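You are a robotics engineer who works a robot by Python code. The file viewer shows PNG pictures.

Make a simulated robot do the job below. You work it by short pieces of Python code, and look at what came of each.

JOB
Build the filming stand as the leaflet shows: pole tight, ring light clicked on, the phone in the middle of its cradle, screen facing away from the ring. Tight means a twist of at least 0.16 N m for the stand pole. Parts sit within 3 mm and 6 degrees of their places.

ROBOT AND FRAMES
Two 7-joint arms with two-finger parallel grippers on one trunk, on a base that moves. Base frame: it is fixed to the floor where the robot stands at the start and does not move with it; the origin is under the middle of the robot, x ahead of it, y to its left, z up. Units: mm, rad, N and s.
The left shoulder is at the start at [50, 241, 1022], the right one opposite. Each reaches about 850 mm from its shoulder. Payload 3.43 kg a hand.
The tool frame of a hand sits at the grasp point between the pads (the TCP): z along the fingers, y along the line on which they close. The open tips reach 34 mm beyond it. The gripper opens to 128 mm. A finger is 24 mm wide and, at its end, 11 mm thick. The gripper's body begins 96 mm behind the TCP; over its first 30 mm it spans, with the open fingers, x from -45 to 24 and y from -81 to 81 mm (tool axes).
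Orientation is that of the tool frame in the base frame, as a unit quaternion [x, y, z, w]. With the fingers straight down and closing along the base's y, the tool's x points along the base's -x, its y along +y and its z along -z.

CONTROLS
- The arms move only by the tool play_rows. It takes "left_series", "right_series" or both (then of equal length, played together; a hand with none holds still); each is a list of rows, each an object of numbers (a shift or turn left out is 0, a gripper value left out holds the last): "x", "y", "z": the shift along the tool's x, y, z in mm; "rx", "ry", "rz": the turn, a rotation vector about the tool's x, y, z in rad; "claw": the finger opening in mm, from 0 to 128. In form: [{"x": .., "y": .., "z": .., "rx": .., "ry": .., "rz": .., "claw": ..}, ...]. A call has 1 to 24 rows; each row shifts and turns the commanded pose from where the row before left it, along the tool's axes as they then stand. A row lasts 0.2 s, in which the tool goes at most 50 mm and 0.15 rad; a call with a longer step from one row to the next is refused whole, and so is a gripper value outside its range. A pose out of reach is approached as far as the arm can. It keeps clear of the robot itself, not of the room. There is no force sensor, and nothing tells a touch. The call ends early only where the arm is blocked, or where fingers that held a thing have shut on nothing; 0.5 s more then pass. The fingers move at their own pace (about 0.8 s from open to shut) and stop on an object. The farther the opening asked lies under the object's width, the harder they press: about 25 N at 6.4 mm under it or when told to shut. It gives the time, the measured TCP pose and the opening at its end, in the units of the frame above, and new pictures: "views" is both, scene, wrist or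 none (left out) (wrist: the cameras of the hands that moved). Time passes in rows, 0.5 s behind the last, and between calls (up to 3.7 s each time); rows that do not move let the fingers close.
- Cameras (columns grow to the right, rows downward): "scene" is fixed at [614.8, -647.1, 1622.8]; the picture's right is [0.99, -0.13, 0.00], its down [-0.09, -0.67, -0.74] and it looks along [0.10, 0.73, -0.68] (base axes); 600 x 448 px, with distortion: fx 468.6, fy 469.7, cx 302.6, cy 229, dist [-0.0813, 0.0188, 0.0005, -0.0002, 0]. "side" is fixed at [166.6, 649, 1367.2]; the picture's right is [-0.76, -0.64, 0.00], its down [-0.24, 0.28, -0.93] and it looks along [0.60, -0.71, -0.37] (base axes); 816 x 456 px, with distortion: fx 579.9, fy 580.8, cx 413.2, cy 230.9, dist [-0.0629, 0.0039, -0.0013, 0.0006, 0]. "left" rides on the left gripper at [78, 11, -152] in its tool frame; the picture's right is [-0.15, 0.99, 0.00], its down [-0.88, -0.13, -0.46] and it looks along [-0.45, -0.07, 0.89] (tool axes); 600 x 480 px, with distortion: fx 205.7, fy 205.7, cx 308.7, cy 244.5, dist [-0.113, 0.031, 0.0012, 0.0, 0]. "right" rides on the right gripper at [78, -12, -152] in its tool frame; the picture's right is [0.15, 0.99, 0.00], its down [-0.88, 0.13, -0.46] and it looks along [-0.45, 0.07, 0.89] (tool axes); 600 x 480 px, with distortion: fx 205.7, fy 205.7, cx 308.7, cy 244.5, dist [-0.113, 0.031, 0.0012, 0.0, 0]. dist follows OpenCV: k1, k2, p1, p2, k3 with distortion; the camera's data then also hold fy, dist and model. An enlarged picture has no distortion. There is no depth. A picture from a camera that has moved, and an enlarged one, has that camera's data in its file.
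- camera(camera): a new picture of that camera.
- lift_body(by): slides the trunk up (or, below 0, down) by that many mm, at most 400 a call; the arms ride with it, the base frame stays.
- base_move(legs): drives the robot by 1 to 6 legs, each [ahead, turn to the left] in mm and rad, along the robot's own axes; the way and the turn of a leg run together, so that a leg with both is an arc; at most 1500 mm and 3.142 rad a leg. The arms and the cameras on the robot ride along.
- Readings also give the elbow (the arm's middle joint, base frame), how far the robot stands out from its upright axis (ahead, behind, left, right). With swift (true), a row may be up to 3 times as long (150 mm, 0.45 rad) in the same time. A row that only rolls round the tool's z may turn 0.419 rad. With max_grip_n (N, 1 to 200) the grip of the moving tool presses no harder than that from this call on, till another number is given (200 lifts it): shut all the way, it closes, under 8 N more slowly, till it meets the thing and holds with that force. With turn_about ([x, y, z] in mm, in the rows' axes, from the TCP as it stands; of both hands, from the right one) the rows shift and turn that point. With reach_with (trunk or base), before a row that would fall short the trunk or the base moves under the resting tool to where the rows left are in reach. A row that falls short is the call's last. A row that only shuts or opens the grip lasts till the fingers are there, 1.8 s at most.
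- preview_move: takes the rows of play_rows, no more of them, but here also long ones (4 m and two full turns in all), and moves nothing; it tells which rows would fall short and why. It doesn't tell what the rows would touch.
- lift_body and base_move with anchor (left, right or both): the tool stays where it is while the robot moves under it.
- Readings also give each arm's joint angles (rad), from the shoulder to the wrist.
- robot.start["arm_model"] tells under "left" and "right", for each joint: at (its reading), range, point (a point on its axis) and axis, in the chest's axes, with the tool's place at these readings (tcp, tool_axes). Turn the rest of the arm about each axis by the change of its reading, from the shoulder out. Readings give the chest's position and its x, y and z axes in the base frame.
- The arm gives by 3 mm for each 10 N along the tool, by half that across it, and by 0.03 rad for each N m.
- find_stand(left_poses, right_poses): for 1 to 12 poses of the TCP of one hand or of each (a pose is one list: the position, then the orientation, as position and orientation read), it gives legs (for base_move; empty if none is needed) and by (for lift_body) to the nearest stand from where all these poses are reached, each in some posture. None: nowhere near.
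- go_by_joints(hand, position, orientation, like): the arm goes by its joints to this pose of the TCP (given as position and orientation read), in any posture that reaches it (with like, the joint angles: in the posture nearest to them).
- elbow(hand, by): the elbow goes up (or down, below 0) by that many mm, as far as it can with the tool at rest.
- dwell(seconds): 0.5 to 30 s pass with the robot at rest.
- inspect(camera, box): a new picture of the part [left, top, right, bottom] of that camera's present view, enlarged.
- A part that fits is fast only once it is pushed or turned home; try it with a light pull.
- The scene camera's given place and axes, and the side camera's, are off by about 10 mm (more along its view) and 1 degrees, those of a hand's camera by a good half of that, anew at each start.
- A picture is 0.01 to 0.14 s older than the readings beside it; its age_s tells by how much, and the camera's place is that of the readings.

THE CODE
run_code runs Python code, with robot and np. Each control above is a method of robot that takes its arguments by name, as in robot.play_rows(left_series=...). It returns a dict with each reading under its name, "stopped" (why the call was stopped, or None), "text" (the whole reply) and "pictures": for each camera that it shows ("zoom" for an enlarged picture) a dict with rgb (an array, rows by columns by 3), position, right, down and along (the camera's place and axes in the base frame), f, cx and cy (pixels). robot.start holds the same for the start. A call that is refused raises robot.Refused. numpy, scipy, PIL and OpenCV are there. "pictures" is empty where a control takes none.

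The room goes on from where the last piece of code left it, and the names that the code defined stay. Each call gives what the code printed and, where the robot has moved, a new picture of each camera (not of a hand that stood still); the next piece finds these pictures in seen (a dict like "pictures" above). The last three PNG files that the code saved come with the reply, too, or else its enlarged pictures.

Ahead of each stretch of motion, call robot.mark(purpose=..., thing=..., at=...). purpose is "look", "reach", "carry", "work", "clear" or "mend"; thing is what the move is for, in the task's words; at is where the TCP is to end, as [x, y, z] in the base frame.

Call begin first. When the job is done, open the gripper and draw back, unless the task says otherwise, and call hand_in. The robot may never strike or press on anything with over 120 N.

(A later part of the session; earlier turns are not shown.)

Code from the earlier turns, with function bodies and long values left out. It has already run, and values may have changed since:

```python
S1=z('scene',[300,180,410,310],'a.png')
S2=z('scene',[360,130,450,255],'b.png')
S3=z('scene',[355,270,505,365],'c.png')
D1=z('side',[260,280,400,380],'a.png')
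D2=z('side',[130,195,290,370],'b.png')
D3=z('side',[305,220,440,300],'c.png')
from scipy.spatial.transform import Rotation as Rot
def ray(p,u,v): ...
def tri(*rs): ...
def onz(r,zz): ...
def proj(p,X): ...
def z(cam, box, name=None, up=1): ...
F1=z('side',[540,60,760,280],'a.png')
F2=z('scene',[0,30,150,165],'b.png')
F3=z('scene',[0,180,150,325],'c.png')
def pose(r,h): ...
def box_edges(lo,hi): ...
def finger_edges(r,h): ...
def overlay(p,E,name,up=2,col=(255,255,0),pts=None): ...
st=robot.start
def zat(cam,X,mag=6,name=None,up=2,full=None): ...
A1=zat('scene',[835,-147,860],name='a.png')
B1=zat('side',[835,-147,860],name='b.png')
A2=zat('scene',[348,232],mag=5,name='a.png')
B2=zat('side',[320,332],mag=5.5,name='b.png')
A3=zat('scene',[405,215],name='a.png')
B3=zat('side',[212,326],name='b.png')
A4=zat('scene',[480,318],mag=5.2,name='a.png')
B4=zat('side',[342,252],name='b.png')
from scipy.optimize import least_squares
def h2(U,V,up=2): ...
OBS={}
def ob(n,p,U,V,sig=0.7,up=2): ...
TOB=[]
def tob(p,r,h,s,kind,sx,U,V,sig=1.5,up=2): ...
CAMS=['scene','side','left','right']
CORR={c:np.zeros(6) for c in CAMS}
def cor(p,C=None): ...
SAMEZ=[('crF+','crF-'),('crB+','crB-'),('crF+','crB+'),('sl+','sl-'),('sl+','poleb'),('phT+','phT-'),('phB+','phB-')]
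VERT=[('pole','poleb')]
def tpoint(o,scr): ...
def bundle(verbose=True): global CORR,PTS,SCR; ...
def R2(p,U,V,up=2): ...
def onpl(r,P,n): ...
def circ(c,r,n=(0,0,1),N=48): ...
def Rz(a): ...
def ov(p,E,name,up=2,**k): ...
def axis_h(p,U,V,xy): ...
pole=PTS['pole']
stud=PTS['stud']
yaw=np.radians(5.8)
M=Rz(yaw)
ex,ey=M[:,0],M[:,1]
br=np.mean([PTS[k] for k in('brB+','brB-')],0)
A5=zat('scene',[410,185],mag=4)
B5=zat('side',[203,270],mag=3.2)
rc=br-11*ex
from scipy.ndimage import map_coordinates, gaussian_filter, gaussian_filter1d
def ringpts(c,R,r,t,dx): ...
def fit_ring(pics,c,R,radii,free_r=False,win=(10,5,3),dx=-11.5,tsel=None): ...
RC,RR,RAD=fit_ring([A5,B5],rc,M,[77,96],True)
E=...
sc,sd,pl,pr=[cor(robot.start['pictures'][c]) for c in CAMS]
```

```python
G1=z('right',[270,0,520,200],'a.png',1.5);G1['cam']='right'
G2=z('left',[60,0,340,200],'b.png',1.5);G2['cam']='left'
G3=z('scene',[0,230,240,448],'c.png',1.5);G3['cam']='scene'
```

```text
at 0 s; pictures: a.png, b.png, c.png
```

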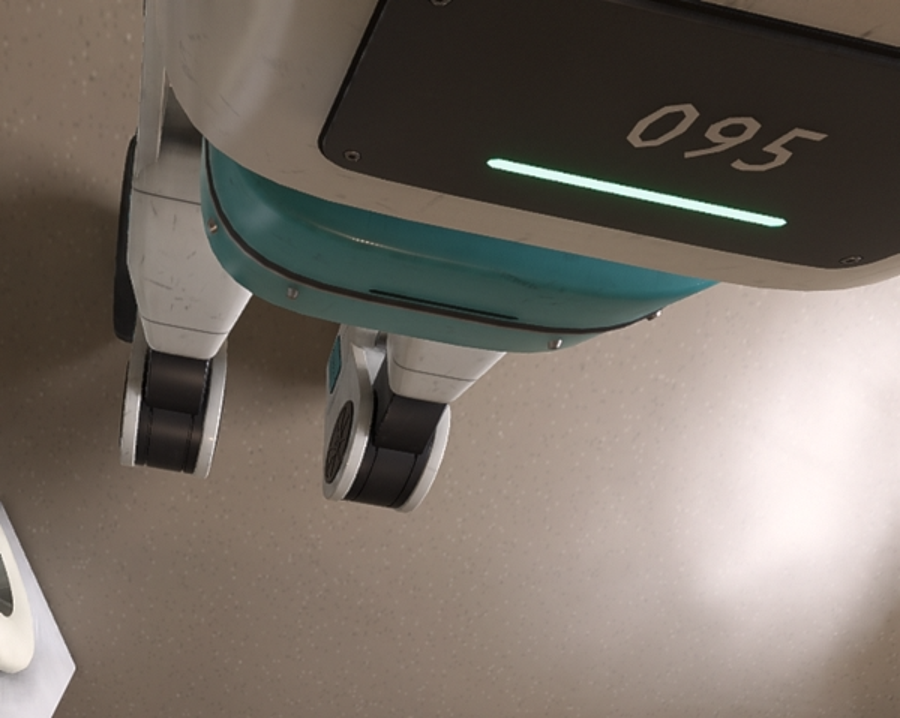

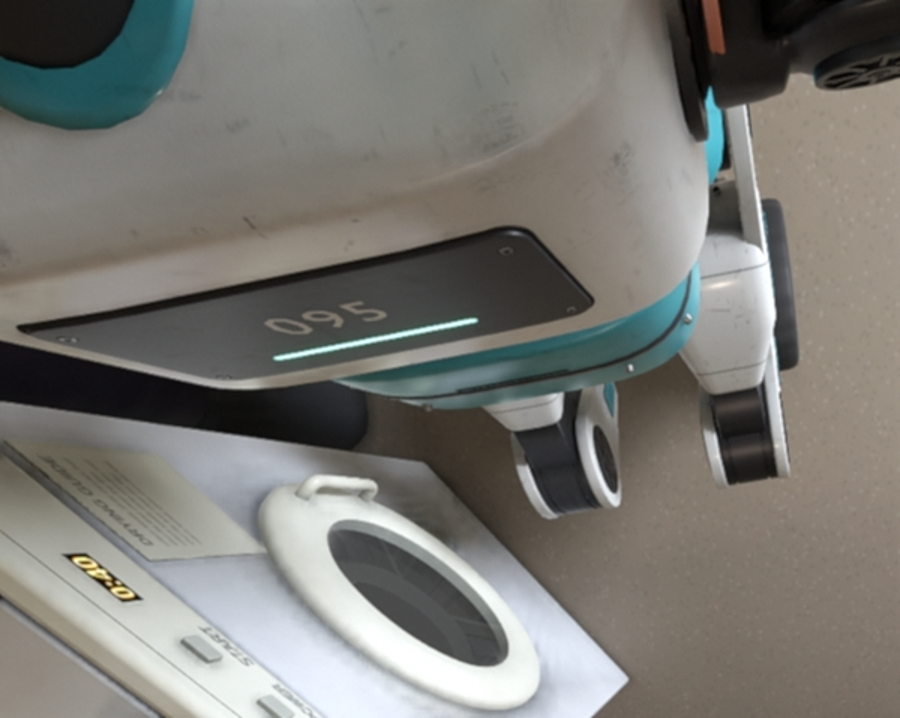

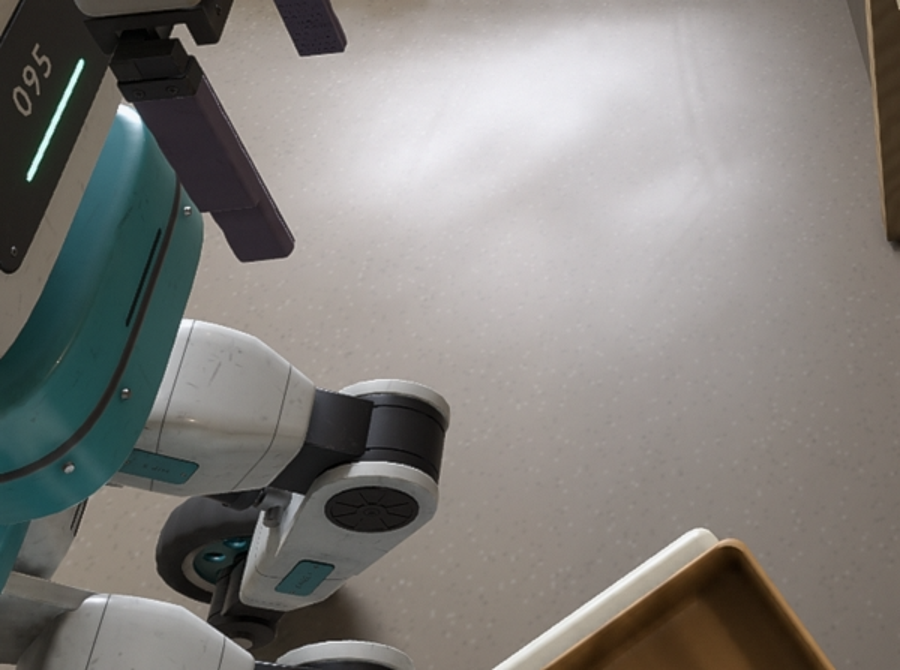

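```python
print('light bar',tri(R2(G1,489,163,1.5),R2(G2,275,359,1.5),R2(G3,31,180,1.5)),tri(R2(G1,784,223,1.5),R2(G2,476,320,1.5),R2(G3,81,61,1.5)))
print('left knee front',tri(R2(G1,372,505,1.5),R2(G2,752,482,1.5)),'right',tri(R2(G1,165,470,1.5),R2(G2,580,512,1.5)))
print('hip screw',tri(R2(G1,556,344,1.5),R2(G2,631,368,1.5),R2(G3,187,211,1.5)))
print('wheel outer',onz(R2(G1,113,250,1.5),110),onz(R2(G2,797,290,1.5),110))
AM=robot.start['arm_model']
def fk(h,q):
    m=AM[h]; R=np.eye(3);t=np.zeros(3); pts=[];ax=[]
    for i in range(7):
        a=np.array(m['axis'][i]);a=a/np.linalg.norm(a);p=np.array(m['point'][i])
        pts.append(R@p+t);ax.append(R@a)
        Ri=Rot.from_rotvec(a*(q[i]-m['at'][i])).as_matrix(); t=R@(p-Ri@p)+t;R=R@Ri
    return R@np.array(m['tcp'])+t, R@np.array(m['tool_axes']).T, np.array(pts), np.array(ax)
def ik(h,P,R,q0,stand,it=80):
    x,y,hd,zc=stand; Rb=Rz(hd); P=Rb.T@(np.array(P)-[x,y,zc]); R=Rb.T@R
    lo,hi=np.array(AM[h]['range']).T
    def f(q):
        p,r,_,_=fk(h,q); return np.concatenate([p-P,200*Rot.from_matrix(r@R.T).as_rotvec(),0.3*(q-q0),1.0*((2*q-lo-hi)/(hi-lo))**6])
    s=least_squares(f,np.clip(q0,lo+1e-3,hi-1e-3),bounds=(lo,hi),max_nfev=it)
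    return s.x,np.linalg.norm(s.fun[:6])
DOWN=np.diag([-1.,1,-1])
def down(a,tilt=0): return Rz(a)@Rot.from_rotvec([0,-tilt,0]).as_matrix()@DOWN
qL=np.array(st['left_joint angles']);qR=np.array(st['right_joint angles'])
keys=[('pole','left',[804,186,925],down(0)),('screwL','left',[850,31,950],down(0)),('poleR','right',[804,186,925],down(0)),('screwR','right',[850,31,950],down(0)),
 ('ring','left',[987,205,1068],down(yaw+np.pi/2)),('ringup','left',[850,31,1230],down(yaw+np.pi/2)),
 ('cradle','right',[838,-150,885],down(yaw,.4)),('cradleup','right',[815,27,1110],down(yaw,.4)),
 ('phone','right',[1026,-131,905],down(yaw-np.pi/2)),('phoneup','right',[815,27,1150],down(yaw-np.pi/2))]
for stand in [(440,45,.1,1080),(440,45,.1,1150),(440,45,.1,1200)]:
    print(stand)
    for n,h,P,R in keys:
        q,e=ik(h,P,R,qL if h=='left' else qR,stand); el=Rz(stand[2])@fk(h,q)[2][3]+[stand[0],stand[1],stand[3]]
        print(' ',n,q.round(2),round(e,1),el.round())
```

```text
light bar (array([ 152.397,  -52.78 , 1005.366]), [2.32, 2.33, 0.81]) (array([ 151.066,   47.359, 1004.701]), [2.77, 1.28, 1.62])
left knee front (array([202.577, 124.128, 380.225]), [1.03, 1.03]) right (array([ 203.336, -133.085,  378.263]), [0.79, 0.79])
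hip screw (array([140.122,  75.933, 819.427]), [3.23, 1.34, 2.23])
wheel outer [ -62.32  -241.665  110.   ] [-69.06  228.488 110.   ]
(440, 45, 0.1, 1080)
  pole [ 2.11  0.55 -1.9   2.    1.98 -1.36  1.23] 0.0 [ 689.  458. 1216.]
  screwL [ 2.08  0.03 -1.82  1.49  2.1  -1.4   1.25] 0.0 [ 739.  308. 1226.]
  poleR [ 1.96 -0.1  -1.73  1.46 -1.16  1.44 -1.55] 0.0 [ 792. -113. 1193.]
  screwR [ 2.05  0.38 -1.8   1.78 -1.14  1.45 -1.73] 0.0 [ 785. -261. 1213.]
  ring [ 2.16  0.13 -2.01  0.84  2.23 -1.73  2.2 ] 0.0 [ 724.  339. 1246.]
  ringup [ 2.58 -0.32 -2.25  0.52  2.86 -2.01  2.36] 2.3 [ 641.  195. 1318.]
  cradle [ 1.86  1.16 -1.77  2.48 -1.85  1.42 -1.8 ] 0.0 [ 677. -452. 1116.]
  cradleup [ 2.45  0.43 -1.63  1.91 -1.12  1.56 -1.68] 0.0 [ 711. -282. 1302.]
  phone [ 1.87  0.57 -1.88  1.24 -1.29  1.51 -0.95] 0.0 [ 789. -315. 1153.]
  phoneup [ 2.55  0.29 -1.88  1.46 -0.66  1.71 -0.48] 0.0 [ 694. -242. 1327.]
(440, 45, 0.1, 1150)
  pole [ 1.93  0.55 -1.93  2.04  1.78 -1.29  1.31] 0.0 [ 709.  460. 1240.]
  screwL [ 1.94  0.03 -1.87  1.55  1.96 -1.31  1.31] 0.0 [ 757.  308. 1256.]
  poleR [ 1.77 -0.1  -1.74  1.49 -1.35  1.4  -1.49] 0.0 [ 809. -111. 1208.]
  screwR [ 1.87  0.39 -1.8   1.83 -1.33  1.4  -1.66] 0.0 [ 804. -262. 1233.]
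  ring [ 2.07  0.21 -1.99  1.03  2.14 -1.58  2.29] 0.0 [ 733.  365. 1290.]
  ringup [ 2.45 -0.11 -1.86  0.95  2.49 -1.8   2.61] 0.0 [ 670.  257. 1382.]
  cradle [ 1.59  1.15 -1.81  2.47 -2.14  1.34 -1.74] 0.0 [ 684. -450. 1148.]
  cradleup [ 2.32  0.44 -1.66  2.08 -1.26  1.47 -1.54] 0.0 [ 736. -282. 1346.]
  phone [ 1.71  0.59 -1.84  1.26 -1.4   1.43 -0.92] 0.0 [ 795. -319. 1181.]
  phoneup [ 2.42  0.35 -1.84  1.67 -0.78  1.58 -0.37] 0.0 [ 722. -258. 1370.]
(440, 45, 0.1, 1200)
  pole [ 1.79  0.54 -1.94  2.03  1.63 -1.26  1.34] 0.0 [ 720.  460. 1252.]
  screwL [ 1.82  0.02 -1.9   1.55  1.84 -1.26  1.35] 0.0 [ 767.  307. 1272.]
  poleR [ 1.63 -0.1  -1.76  1.48 -1.49  1.38 -1.47] 0.0 [ 813. -110. 1216.]
  screwR [ 1.74  0.39 -1.81  1.84 -1.46  1.37 -1.63] 0.0 [ 813. -261. 1245.]
  ring [ 1.99  0.25 -1.99  1.12  2.07 -1.49  2.34] 0.0 [ 740.  376. 1318.]
  ringup [ 2.41 -0.06 -1.88  1.15  2.47 -1.65  2.67] 0.0 [ 679.  275. 1425.]
  cradle [ 1.42  1.13 -1.84  2.42 -2.33  1.28 -1.71] 0.0 [ 688. -446. 1172.]
  cradleup [ 2.22  0.43 -1.7   2.17 -1.4   1.42 -1.44] 0.0 [ 756. -278. 1373.]
  phone [ 1.6   0.58 -1.81  1.24 -1.48  1.36 -0.92] 0.0 [ 797. -317. 1202.]
  phoneup [ 2.32  0.38 -1.84  1.78 -0.89  1.49 -0.3 ] 0.0 [ 742. -264. 1398.]
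at 0 s; pictures: none, as the robot has not moved
```

```python
robot.mark(purpose='reach',thing='stand pole',at=[736,259,1390])
r=robot.lift_body(by=185)
r=robot.base_move(legs=[[440,0.17]])
print(r['text'])
```

```text
t: 5.3
left_position: [731.1, 268.7, 1389.8]
left_orientation: [-0.09, 0.996, -0.001, -0.001]
left_width: 128.1
left_joint angles: [2.869, 0.431, -2.114, 1.306, 2.639, -2.012, 0.792]
left_elbow: [507.3, 413.1, 1484.3]
right_position: [804.3, -29.5, 1315.4]
right_orientation: [-0.089, 0.996, -0.001, -0.001]
right_width: 128.0
right_joint angles: [2.389, 0.515, -1.515, 1.527, -0.819, 2.011, -1.932]
right_elbow: [741.8, -290.1, 1410.0]
trunk travel left (down, up): [-378.0, 23.0]
robot x, y, heading: [433.0, 39.4, 0.18]
stands out: [395.0, 280.0, 429.0, 440.0]
chest position: [438.4, 39.1, 1207.1]
chest axes: [[0.9841, 0.1779, -0.0013], [-0.1779, 0.9841, 0.0003], [0.0013, 0.0, 1.0]]
at 5 s; pictures: scene, right, left, side
```

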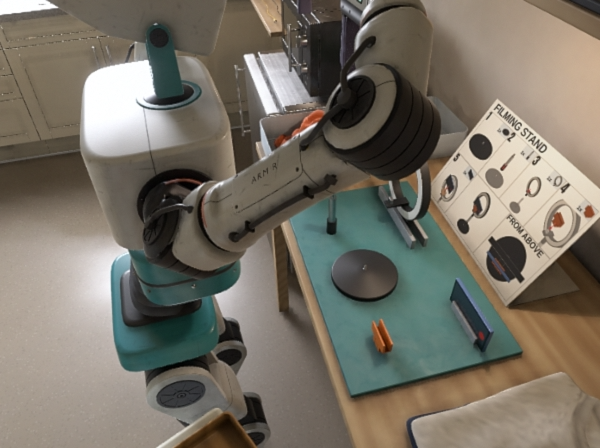

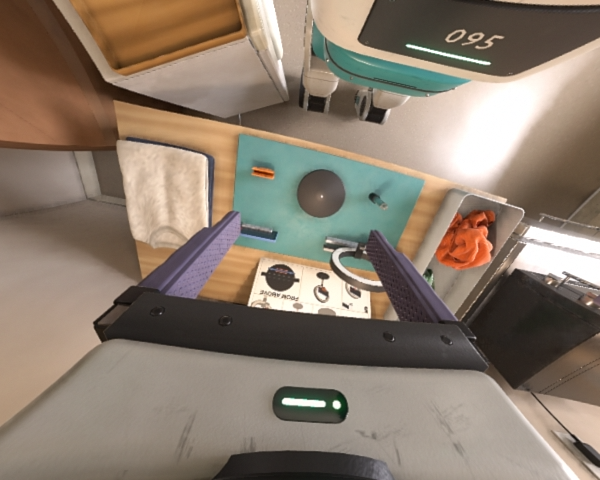

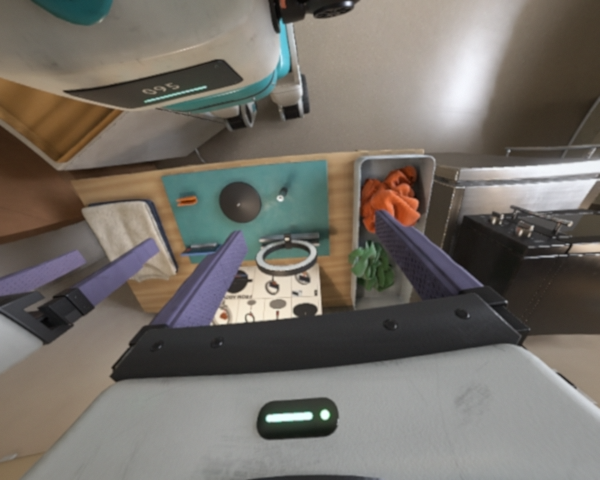

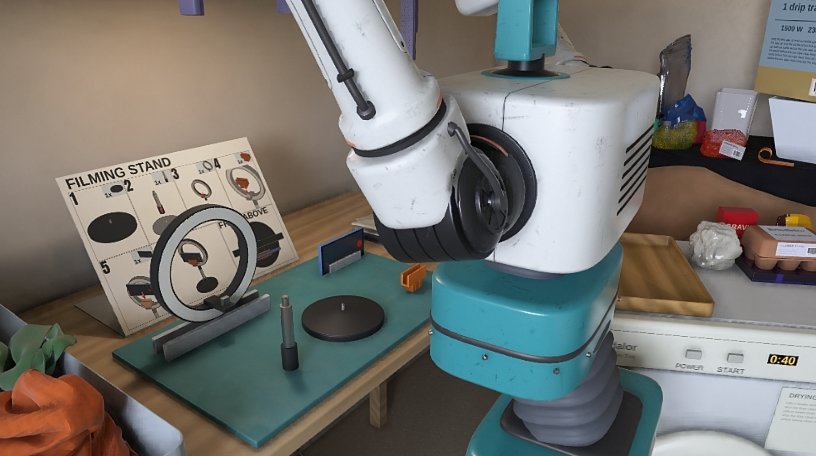

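```python
r1=r
H1=z('right',[235,150,405,270],'a.png',2);H1['cam']='right'
H2=z('left',[170,165,330,275],'b.png',2);H2['cam']='left'
H3=z('side',[165,0,300,70],'c.png',1);H3['cam']='side'
ov(H3,finger_edges(r,'left')+finger_edges(r,'right'),'c.png',1)
```

```text
at 5 s; pictures: a.png, b.png, c.png
```

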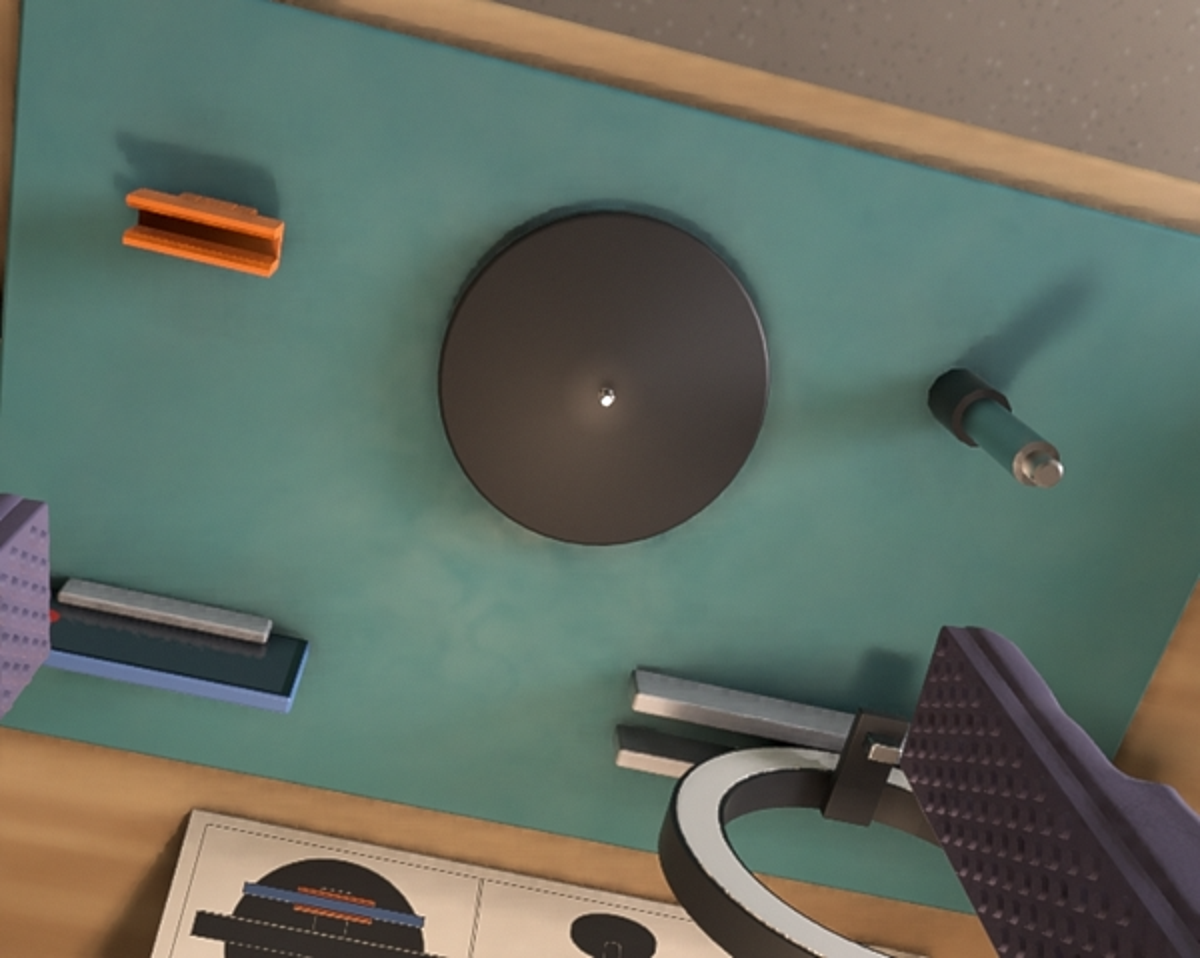

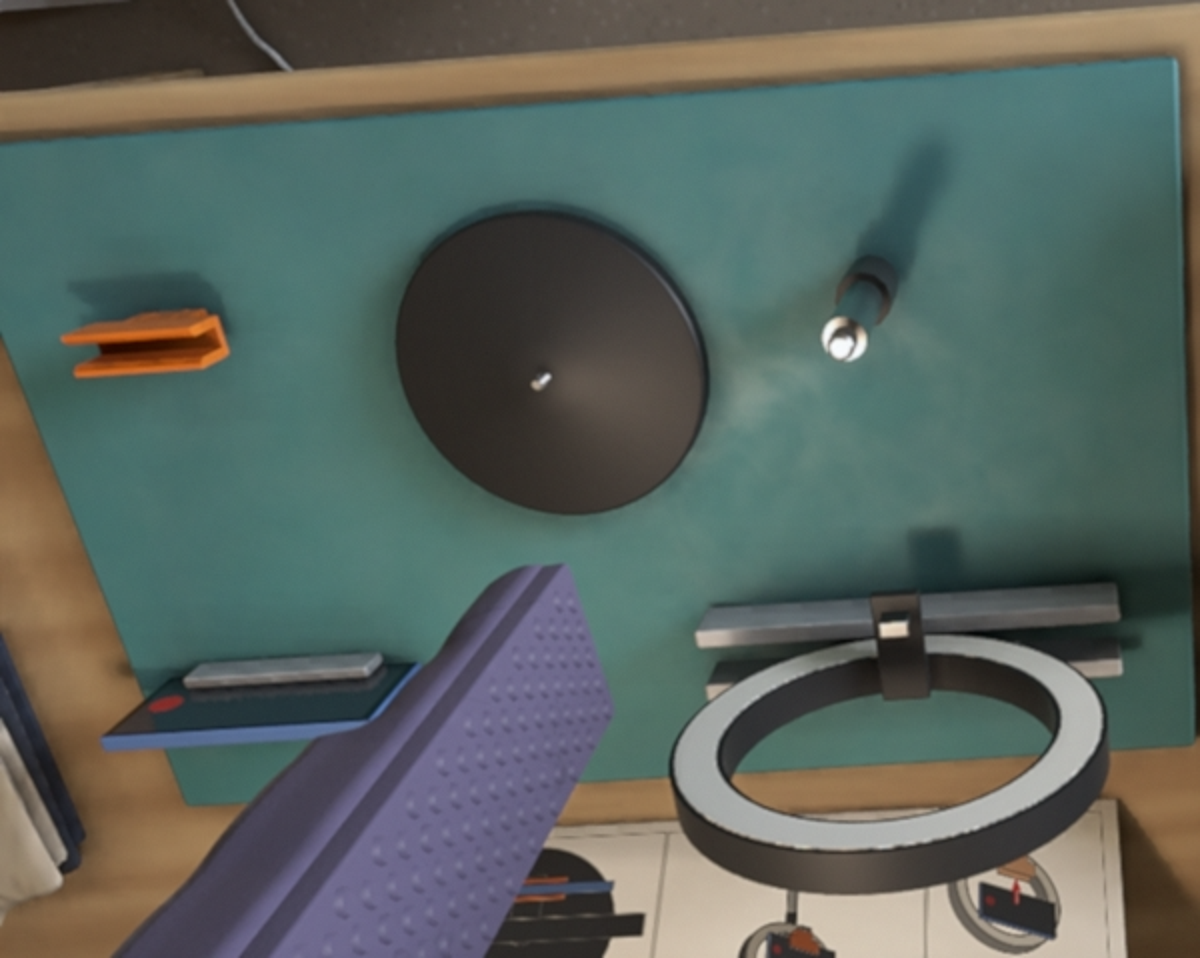

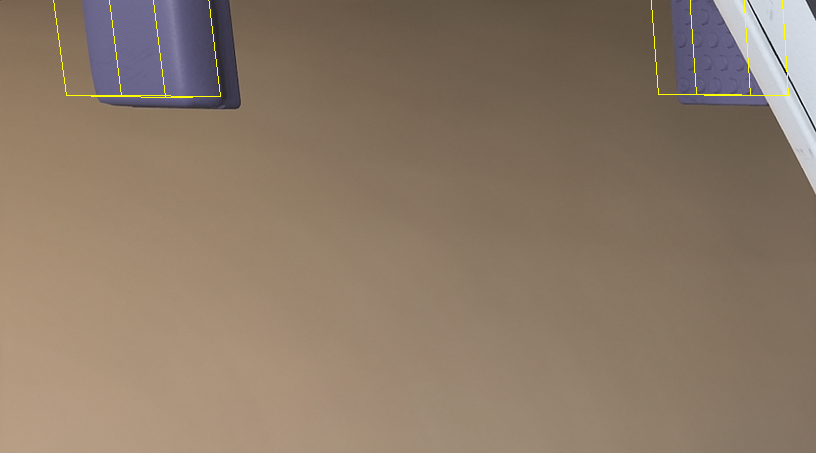

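```python
for n,uv in dict(stud=(607,400),pole=(1047,473),peg=(885,755),lf0=(207,824),lf1=(190,936),lf2=(198,912),lf3=(242,894),lf4=(245,882)).items(): ob(n,H1,*uv)
for n,uv in {'crB-':(122,243),'crB+':(269,277),'brB-':(822,817),'brB+':(869,826),'phT+':(291,699),'phB+':(308,640)}.items(): ob(n,H1,*uv)
for n,uv in {'stud':(537,385),'pole':(841,346),'crF-':(61,338),'crB-':(75,378),'crB+':(202,370),'peg':(894,628),'brB-':(883,699),'brB+':(929,697),'dot':(166,704),'phT-':(103,738)}.items(): ob(n,H2,*uv)
tob(H1,r1,'right',-1,'in',1,47,501);tob(H1,r1,'right',-1,'in',-1,50,655);tob(H1,r1,'right',1,'in',1,943,626);tob(H1,r1,'right',1,'in',-1,899,762)
tob(H2,r1,'left',-1,'in',1,567,564);tob(H2,r1,'left',-1,'in',-1,614,712)
tob(H3,r1,'left',1,'in',1,241,109,up=1,sig=2);tob(H3,r1,'left',-1,'in',-1,679,104,up=1,sig=2)
bundle()
H4=z('left',[215,180,415,330]);H4['cam']='left'
ov(H4,finger_edges(r1,'left'),'a.png')
```

```text
crF+ [ 828.5 -119.8  874.5] [ 0.2 -0.1  0.2  0.2]
crF- [ 834.7 -179.3  874.4] [ 0.6 -0.6  0.6  0.3 -0.2 -0.4]
crB+ [ 847.5 -117.9  874.5] [ 0.2 -0.2  0.   0.2 -0.6  0.   0.1 -0.6]
crB- [ 853.6 -177.5  874.5] [ 0.3 -0.2  0.6  0.1 -0.   0.1  0.6  0.1]
sl+ [ 830.7 -141.5  833.2] [-0.7  1.  -1.1 -0.1]
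sl- [ 832.4 -156.9  833.3] [ 0.2 -0.1  0.1  0.2]
pole [806.  188.8 957.2] [ 0.5 -1.4  0.1  1.1  1.9  0.4 -1.3  1. ]
stud [852.2  33.2 866.7] [ 0.8 -1.   0.5  0.6  0.1  0.2 -0.7 -0.4]
peg [954.7 204.3 908.7] [ 0.1  0.3 -0.2 -0.2  0.5 -0.9 -0.   0.4]
brB+ [998.9 220.4 894.4] [ 0.2  0.1  0.1 -0.1  0.2  0.   0.7 -0.4]
brB- [1001.1  197.   894.8] [ 0.1  0.4  0.  -0.2  0.8 -0.1  0.4  0.3]
brF- [944.3 191.1 894.8] [ 0.4 -0.6  0.4  0.4]
brF+ [942.1 214.5 894.5] [ 0.2 -0.3  0.2  0.2]
dot [1030.9 -182.3  866.9] [-0.1  0.1  0.2 -0.1  0.6  0.5]
phT+ [1018.8  -61.4  899.3] [-0.1 -0.3 -0.3  0.2 -1.6 -0.7]
phT- [1032.8 -197.7  899.3] [ 0.2 -0.4  0.2  0.3 -0.3 -0.2]
phB+ [1018.8  -61.4  834.1] [-0.4  0.4 -0.2  0.1 -0.3  0.8]
phB- [1033.  -197.6  834.1] [-0.7  0.7 -0.8 -0.7]
lf0 [1139.5  -85.2  832.6] [-0.3  0.2 -0.1 -0.1 -0.3  0.5]
lf1 [1170.5  -75.9  887.7] [-0.  -0.  -0.1 -0.  -0.3 -0.3]
lf2 [1163.8  -75.9  875.8] [-0.2  0.2 -0.3 -0.2 -0.5 -0.2]
lf3 [1154.5  -56.7  863.1] [ 0.1 -0.  -0.  -0.1  0.2 -0.5]
lf4 [1151.6  -57.1  857.7] [-0.2  0.1  0.1  0.  -0.1  0.7]
lf5 [1134.7  252.6  878. ] [ 0.2 -0.3  0.2  0.2]
lf6 [1127.   266.8  866.5] [-0.4  0.8 -0.4 -0.5]
poleb [806.1 189.3 832.6] [-0.6  0.5  0.3 -1.2]
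side ('left', 0.0) (-1, 'in', -1) [-0.4 -1.4]
side ('left', 0.0) (-1, 'in', 1) [-0.5  0.2]
side ('left', 0.0) (1, 'out', -1) [-0.2 -0.5]
side ('left', 0.0) (1, 'out', 1) [-0.5  0.8]
side ('right', 0.0) (-1, 'in', -1) [ 0.2 -0.7]
side ('right', 0.0) (-1, 'in', 1) [-0.   0.2]
side ('right', 0.0) (1, 'out', -1) [-0.2 -0.1]
side ('right', 0.0) (1, 'out', 1) [-0.4  0.6]
scene ('left', 0.0) (1, 'in', 1) [-0.4  0.6]
scene ('left', 0.0) (1, 'in', -1) [-0.   0.2]
scene ('left', 0.0) (-1, 'out', 1) [-0.2  0.2]
scene ('left', 0.0) (-1, 'out', -1) [ 0.1 -0.2]
scene ('right', 0.0) (1, 'in', 1) [-0.3  0.9]
scene ('right', 0.0) (1, 'in', -1) [0.1 0.9]
scene ('right', 0.0) (-1, 'out', 1) [-0.6 -0.5]
scene ('right', 0.0) (-1, 'out', -1) [ 0.  -0.6]
side ('left', 0.0) (1, 'scr', -1) [0.1 0.1]
side ('left', 0.0) (1, 'scr', 1) [-0.3  0.2]
side ('right', 0.0) (1, 'scr', -1) [ 0.3 -0.3]
side ('right', 0.0) (1, 'scr', 1) [ 0.4 -0.4]
scene ('left', 0.0) (-1, 'scr', 1) [-0.4  0.2]
scene ('left', 0.0) (-1, 'scr', -1) [-0.2  0.3]
scene ('right', 0.0) (-1, 'scr', 1) [0.  0.2]
scene ('right', 0.0) (-1, 'scr', -1) [ 0.1 -0.4]
right ('right', 5.3) (-1, 'in', 1) [ 1.3 -0.4]
right ('right', 5.3) (-1, 'in', -1) [0.5 0.2]
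right ('right', 5.3) (1, 'in', 1) [-0.9 -1. ]
right ('right', 5.3) (1, 'in', -1) [-1.   1.3]
left ('left', 5.3) (-1, 'in', 1) [-0.3 -0.9]
left ('left', 5.3) (-1, 'in', -1) [0.5 0.5]
side ('left', 5.3) (1, 'in', 1) [ 1.  -0.5]
side ('left', 5.3) (-1, 'in', -1) [-1.9 -0.4]
{'scene': array([ 7.99 , -2.542, -1.745, -0.001,  0.002,  0.016]), 'side': array([ 4.582,  4.979, -2.128,  0.004, -0.008, -0.015]), 'left': array([-0.663, -4.8  ,  1.31 , -0.001,  0.005,  0.002]), 'right': array([ 2.904, -2.51 , -2.673,  0.001,  0.003,  0.001])} [  6.567  17.948 -89.48    9.969] 36.296585323011485 [-0.067  0.062  0.462 -0.111 -0.055 -0.424  0.264  0.058 -0.361 -0.     0.     0.   ]
sd stud [0.752 0.807 0.795]
at 5 s; pictures: a.png
```

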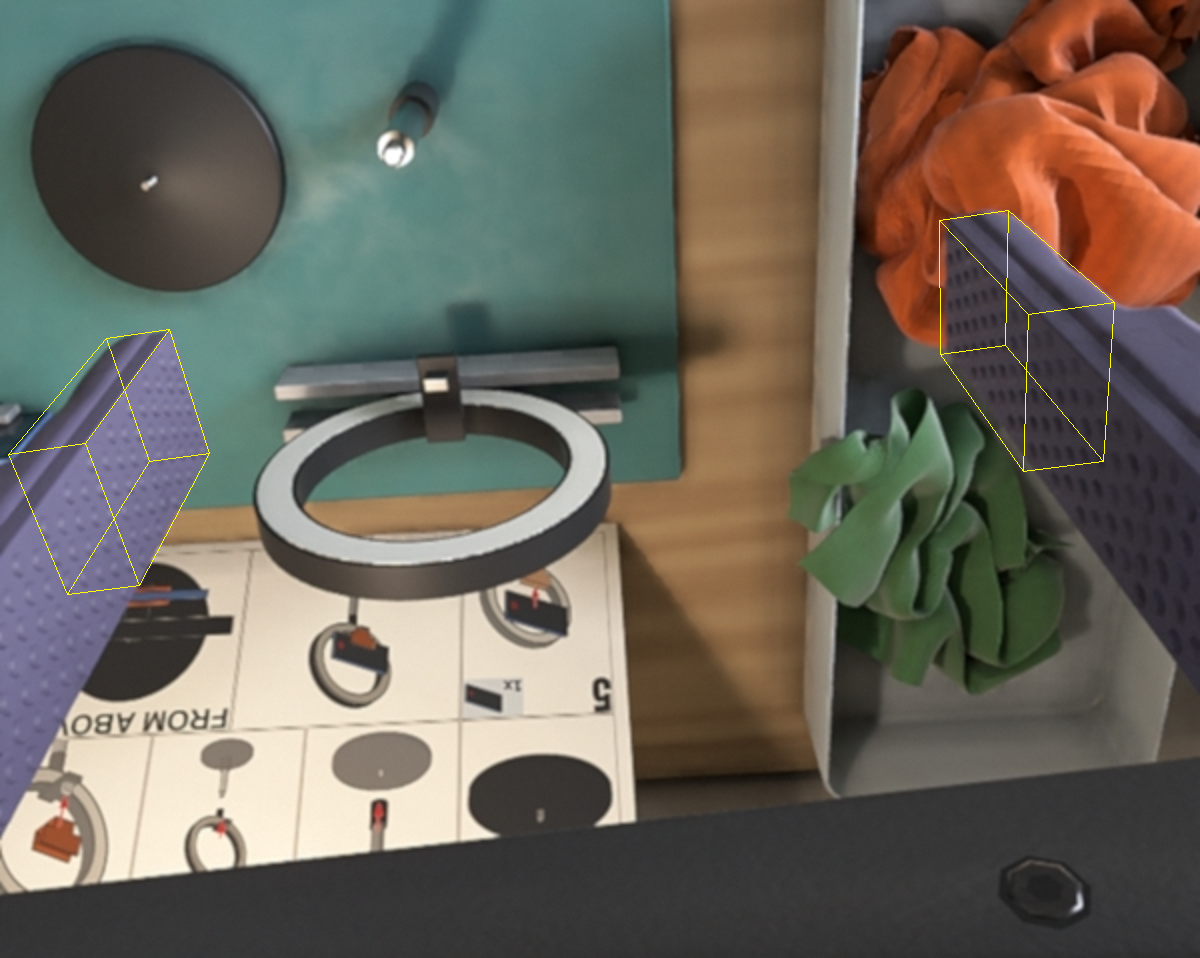

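```python
tob(H4,r1,'left',1,'in',1,940,220);tob(H4,r1,'left',1,'in',-1,940,355)
from scipy.spatial.transform import Slerp
CMD={h:pose(r1,h) for h in('left','right')}; CLAW={'left':128.,'right':128.}; last=r1
def dense(h,wps,blend=25):
    Ps=[CMD[h][0]]+[np.array(w[0],float) for w in wps]; Rs=[CMD[h][1]]+[w[1] for w in wps]
    L=[max(np.linalg.norm(Ps[i+1]-Ps[i]),Rot.from_matrix(Rs[i].T@Rs[i+1]).magnitude()*333,1e-3) for i in range(len(wps))]
    S=np.r_[0,np.cumsum(L)]; s=np.linspace(0,S[-1],600)
    W=np.stack([np.interp(s,S,np.eye(len(S))[i]) for i in range(len(S))],1)
    if len(wps)>1 and blend:
        k=min(299,max(1,int(blend/(s[1]-s[0])))); Wp=np.pad(W,((k,k),(0,0)),mode='reflect',reflect_type='odd')
        W=np.stack([np.convolve(Wp[:,i],np.ones(2*k+1)/(2*k+1),'valid') for i in range(len(S))],1)
    return s,W@np.array(Ps),np.clip(W@S,0,S[-1]),Slerp(S,Rot.from_matrix(Rs))
def prof(n):
    v=np.minimum(np.minimum(np.arange(1,n+1)/2.,np.arange(n,0,-1)/3.),1); return np.cumsum(v)/v.sum()
def torows(h,poses,claws=None):
    P,R=CMD[h]; rows=[]
    for i,(p,r) in enumerate(poses):
        d=R.T@(p-P); w=Rot.from_matrix(R.T@r).as_rotvec()
        row={k:float(v) for k,v in zip(('x','y','z','rx','ry','rz'),np.r_[d,w]) if abs(v)>1e-7}
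        if claws is not None and claws[i] is not None: row['claw']=float(claws[i])
        rows.append(row or {'x':0.}); P,R=p,r
    return rows
def plan(speed=46,blend=25,claw={},**hw):
    D={h:dense(h,w,blend) for h,w in hw.items()}; Lm=max(d[0][-1] for d in D.values()); n=1
    while np.diff(np.r_[0,prof(n)]).max()*Lm>speed: n+=1
    out={}
    for h,(s,P,U,sl) in D.items():
        t=prof(n)*s[-1]; poses=[(np.array([np.interp(a,s,P[:,j]) for j in range(3)]),sl(np.interp(a,s,U)).as_matrix()) for a in t]
        cl=[claw.get(h)]+[None]*(n-1)
        out[h]=(poses,torows(h,poses,cl))
    return out
def status(r):
    for h in('left','right'):
        P,R=pose(r,h); print(h,P,'err',P-CMD[h][0],'rot',Rot.from_matrix(R@CMD[h][1].T).as_rotvec().round(4).tolist(),'w',r[h+'_width'],'q',np.round(r[h+'_joint angles'],2))
    print('t',r['t'],'stopped',r['stopped'],'chest',r['chest position'])
def play(pl,quiet=False,**k):
    global last
    n=len(next(iter(pl.values()))[1])
    for i in range(0,n,24):
        r=robot.play_rows(**{h+'_series':v[1][i:i+24] for h,v in pl.items()},**k); last=r
        for h,v in pl.items(): CMD[h]=v[0][min(i+24,n)-1]
        if r['stopped']: print(r['text']); break
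    if not quiet: status(r)
    return r
def prev(pl): print(len(next(iter(pl.values()))[1]),'rows',robot.preview_move(**{h+'_series':v[1][:24] for h,v in pl.items()})['text'])
def Rx(a): return Rot.from_rotvec([a,0,0]).as_matrix()
pole=PTS['pole'].copy();pole[:2]=(pole[:2]+PTS['poleb'][:2])/2;stud=PTS['stud']
RST=Rz(.18)@Rx(np.radians(42))@DOWN
cpt=np.r_[stud[:2],847.7]+Rz(.18)@[0,-58,0]; PST=cpt-RST@[0,-9.2,33.2]; print(PST)
pl=plan(left=[([*pole[:2],1060],down(1.5)),([*pole[:2],1000],down(1.5))],right=[(PST+[0,0,20],RST)],claw={'left':46,'right':0})
prev(pl)
stand=(438.4,39.1,.179,1207)
q=np.array(r1['right_joint angles'])
for P,R in pl['right'][0]: q,e=ik('right',P,R,q,stand)
print(q,e,Rz(stand[2])@fk('right',q)[2][3]+[stand[0],stand[1],stand[3]])
```

```text
[865.348 -38.979 878.528]
13 rows every row is in reach
[ 0.751  1.045 -0.991  1.903 -1.388  1.076 -2.557] 0.00325550600067633 [ 698.744 -422.839 1090.136]
at 5 s; pictures: scene, side
```

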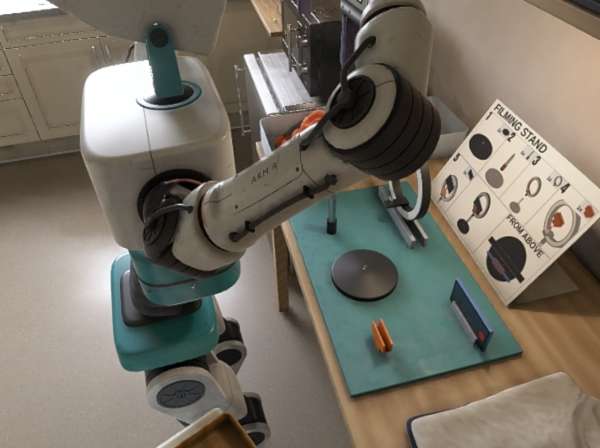

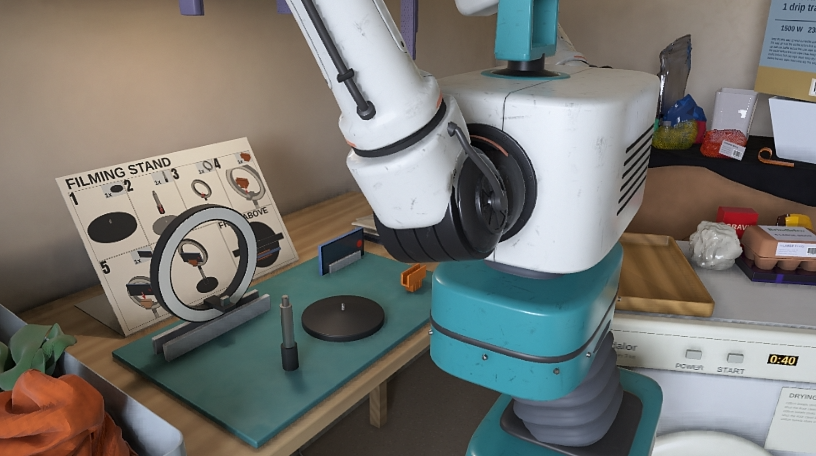

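```python
robot.mark(purpose='reach',thing='stand pole',at=[float(pole[0]),float(pole[1]),1000])
r2=play(pl)
```

```text
left [805.8 190.8 999.1] err [-0.236  1.763 -0.9  ] rot [0.0028, -0.0001, -0.0042] w 46.4 q [ 2.3   0.28 -2.3   1.95  2.16 -0.97  2.53]
right [863.5 -38.3 900.9] err [-1.848  0.679  2.372] rot [-0.0002, 0.0021, -0.0012] w 0.0 q [ 1.41  1.1  -1.81  1.91 -1.09  0.77 -2.68]
t 9.0 stopped None chest [438.0, 38.8, 1207.2]
at 9 s; pictures: scene, right, left, side
```

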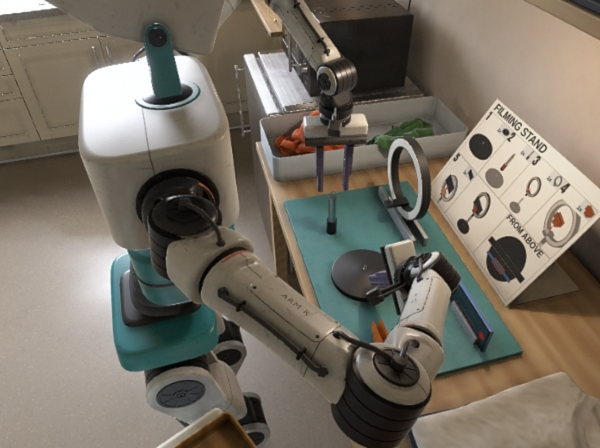

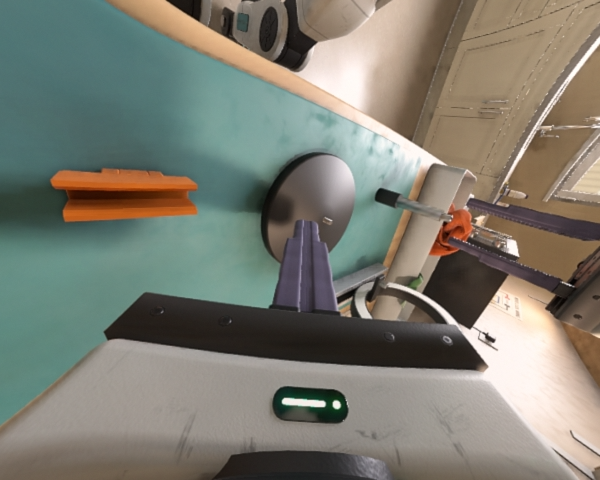

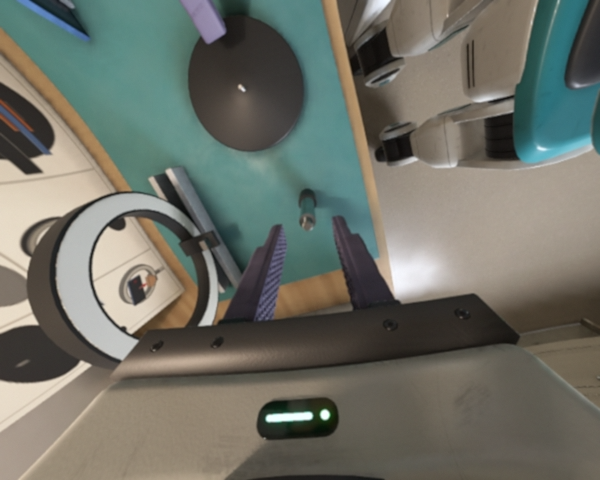

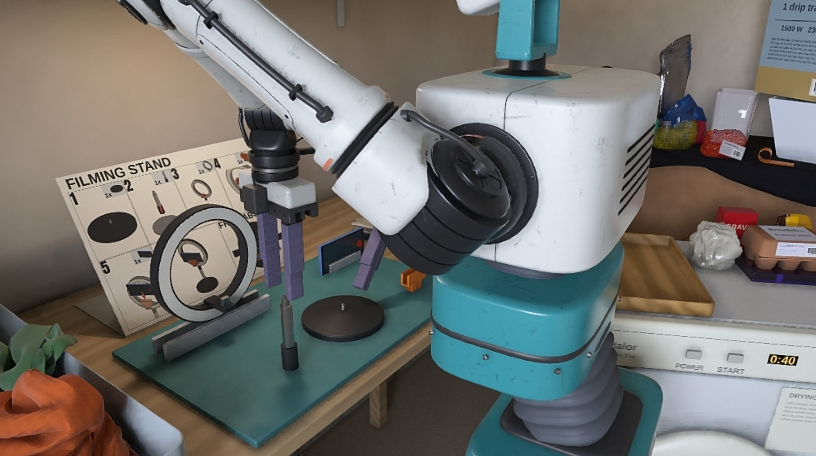

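```python
now=robot.camera(camera='left'); print(now['text'])
J1=zat('scene',[806,190,990],mag=4.5);J2=zat('side',[806,190,1010],mag=4);J3=zat('left',[308,230],mag=5)
E=finger_edges(r2,'left')
ov(J1,[],'a.png');ov(J2,[],'b.png');ov(J3,[],'c.png')
P,R=pose(r2,'left')
for p in (J1,J2,J3):
    print(p['cam'],'pole',proj(cor(p),PTS['pole'])*2+.5)
    for s in(1,-1):
        for sx in(1,-1): print(s,sx,proj(cor(p),P+R@[12*sx,s*23.2,34])*2+.5,proj(cor(p),P+R@[SCR[0]*sx,s*(23.2+SCR[1]),SCR[2]])*2+.5)
```

```text
taken
scene pole [[546.132 559.28 ]]
1 1 [[459.777 563.355]] [[392.408 140.568]]
1 -1 [[450.631 506.073]] [[387.61  110.525]]
-1 1 [[640.526 554.5  ]] [[738.804 125.093]]
-1 -1 [[628.469 497.465]] [[730.685  95.305]]
side pole [[860.155 674.67 ]]
1 1 [[973.061 662.455]] [[964.88   73.633]]
1 -1 [[863.463 704.108]] [[900.782  91.431]]
-1 1 [[835.292 581.99 ]] [[710.593 -37.541]]
-1 -1 [[727.029 620.704]] [[648.    -22.045]]
left pole [[600.169 462.791]]
1 1 [[826.06 366.89]] [[1550.217 1409.343]]
1 -1 [[848.644 587.238]] [[1531.241 1610.995]]
-1 1 [[355.512 432.965]] [[-294.104 1605.726]]
-1 -1 [[402.246 646.898]] [[-199.747 1785.053]]
at 9 s; pictures: a.png, b.png, c.png
```

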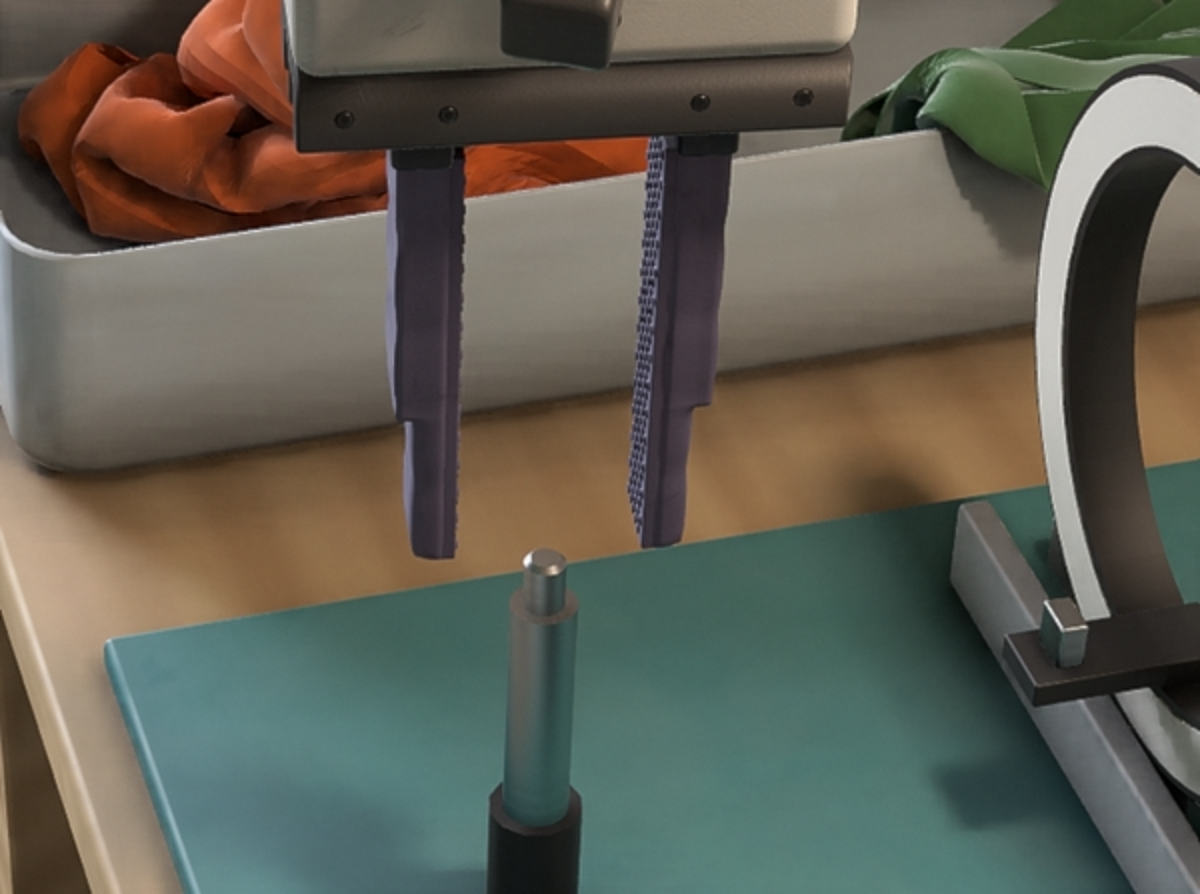

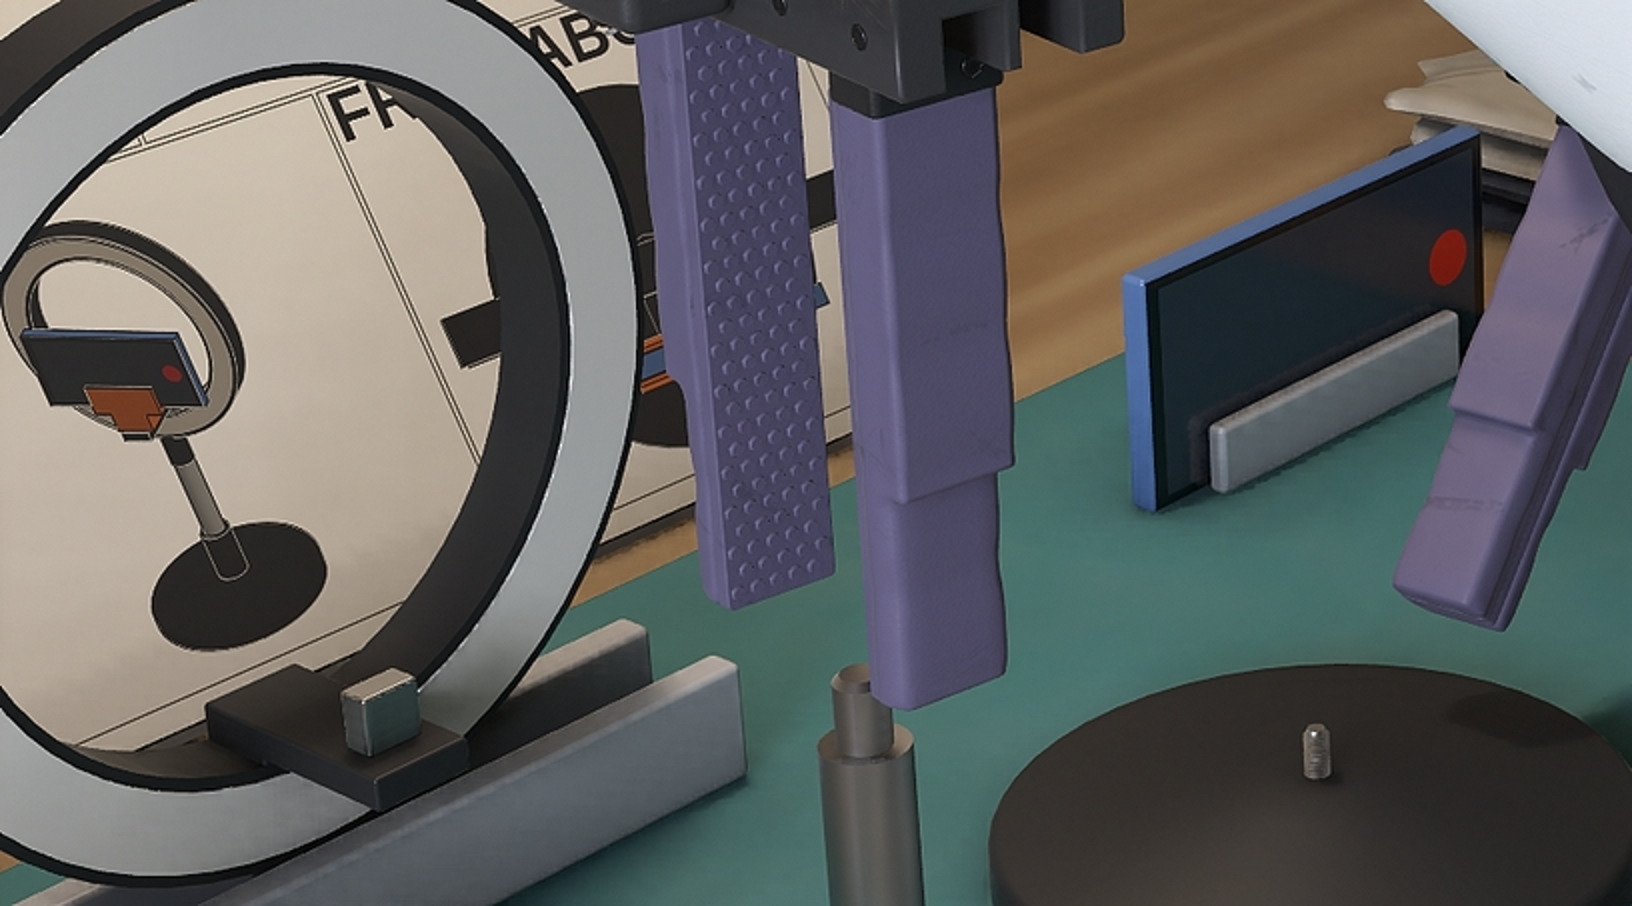

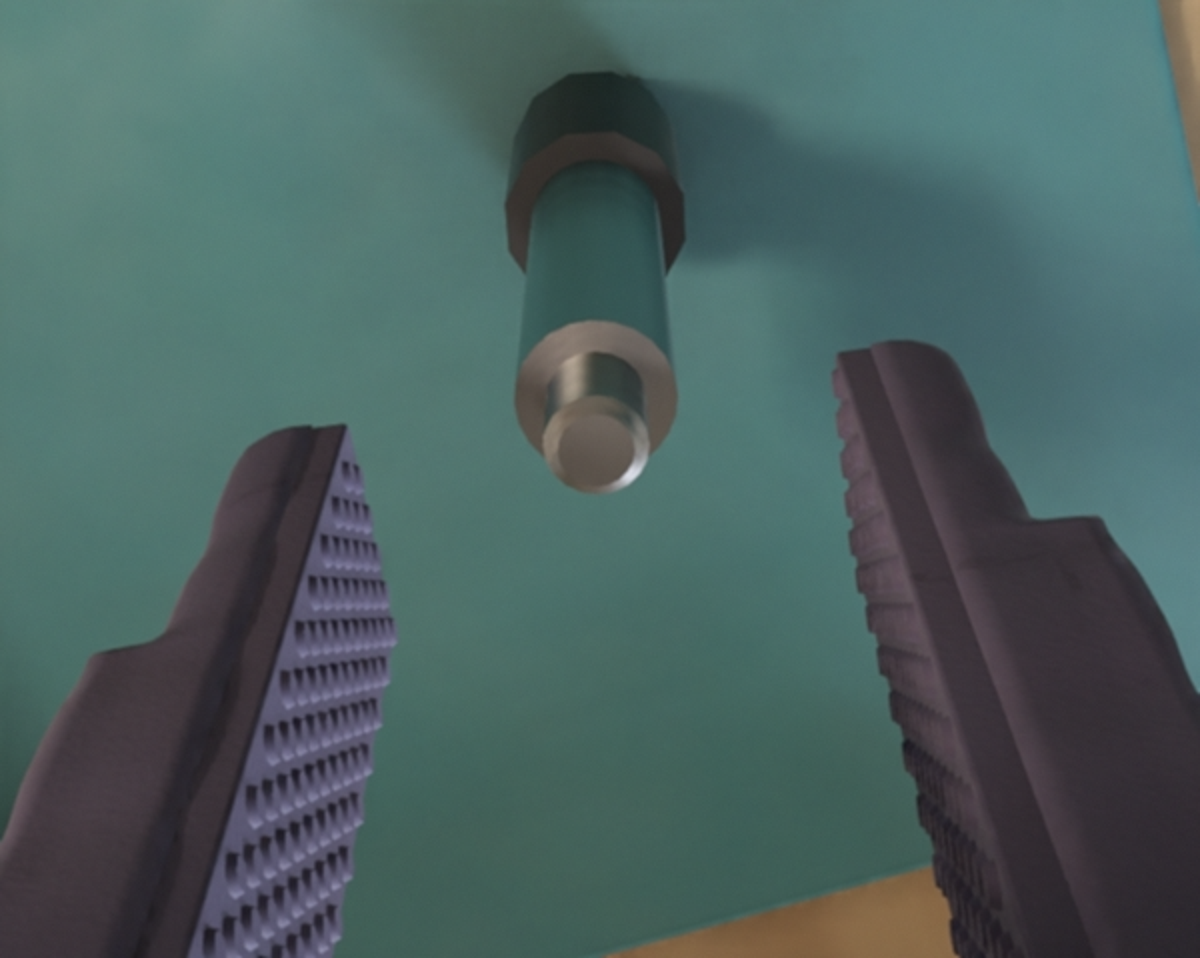

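```python
print(J3['position'],P+R@[78,11,-152],R.T@(J3['position']-P), pose(r1,'left')[1].T@(H2['position']-pose(r1,'left')[0]),R.T@J3['along'],pose(r1,'left')[1].T@H2['along'])
J4=z('left',[150,50,290,275],'a.png',2);J4['cam']='left'
J5=z('right',[285,170,480,260],'b.png',2);J5['cam']='right'
J6=z('right',[40,150,210,240],'c.png',2);J6['cam']='right'
```

```text
[ 789.1  114.  1153.1] [ 788.972  113.414 1150.88 ] [  77.4     10.916 -154.218] [  75.557   11.397 -152.557] [-0.45  -0.065  0.89 ] [-0.451 -0.067  0.89 ]
at 9 s; pictures: a.png, b.png, c.png
```

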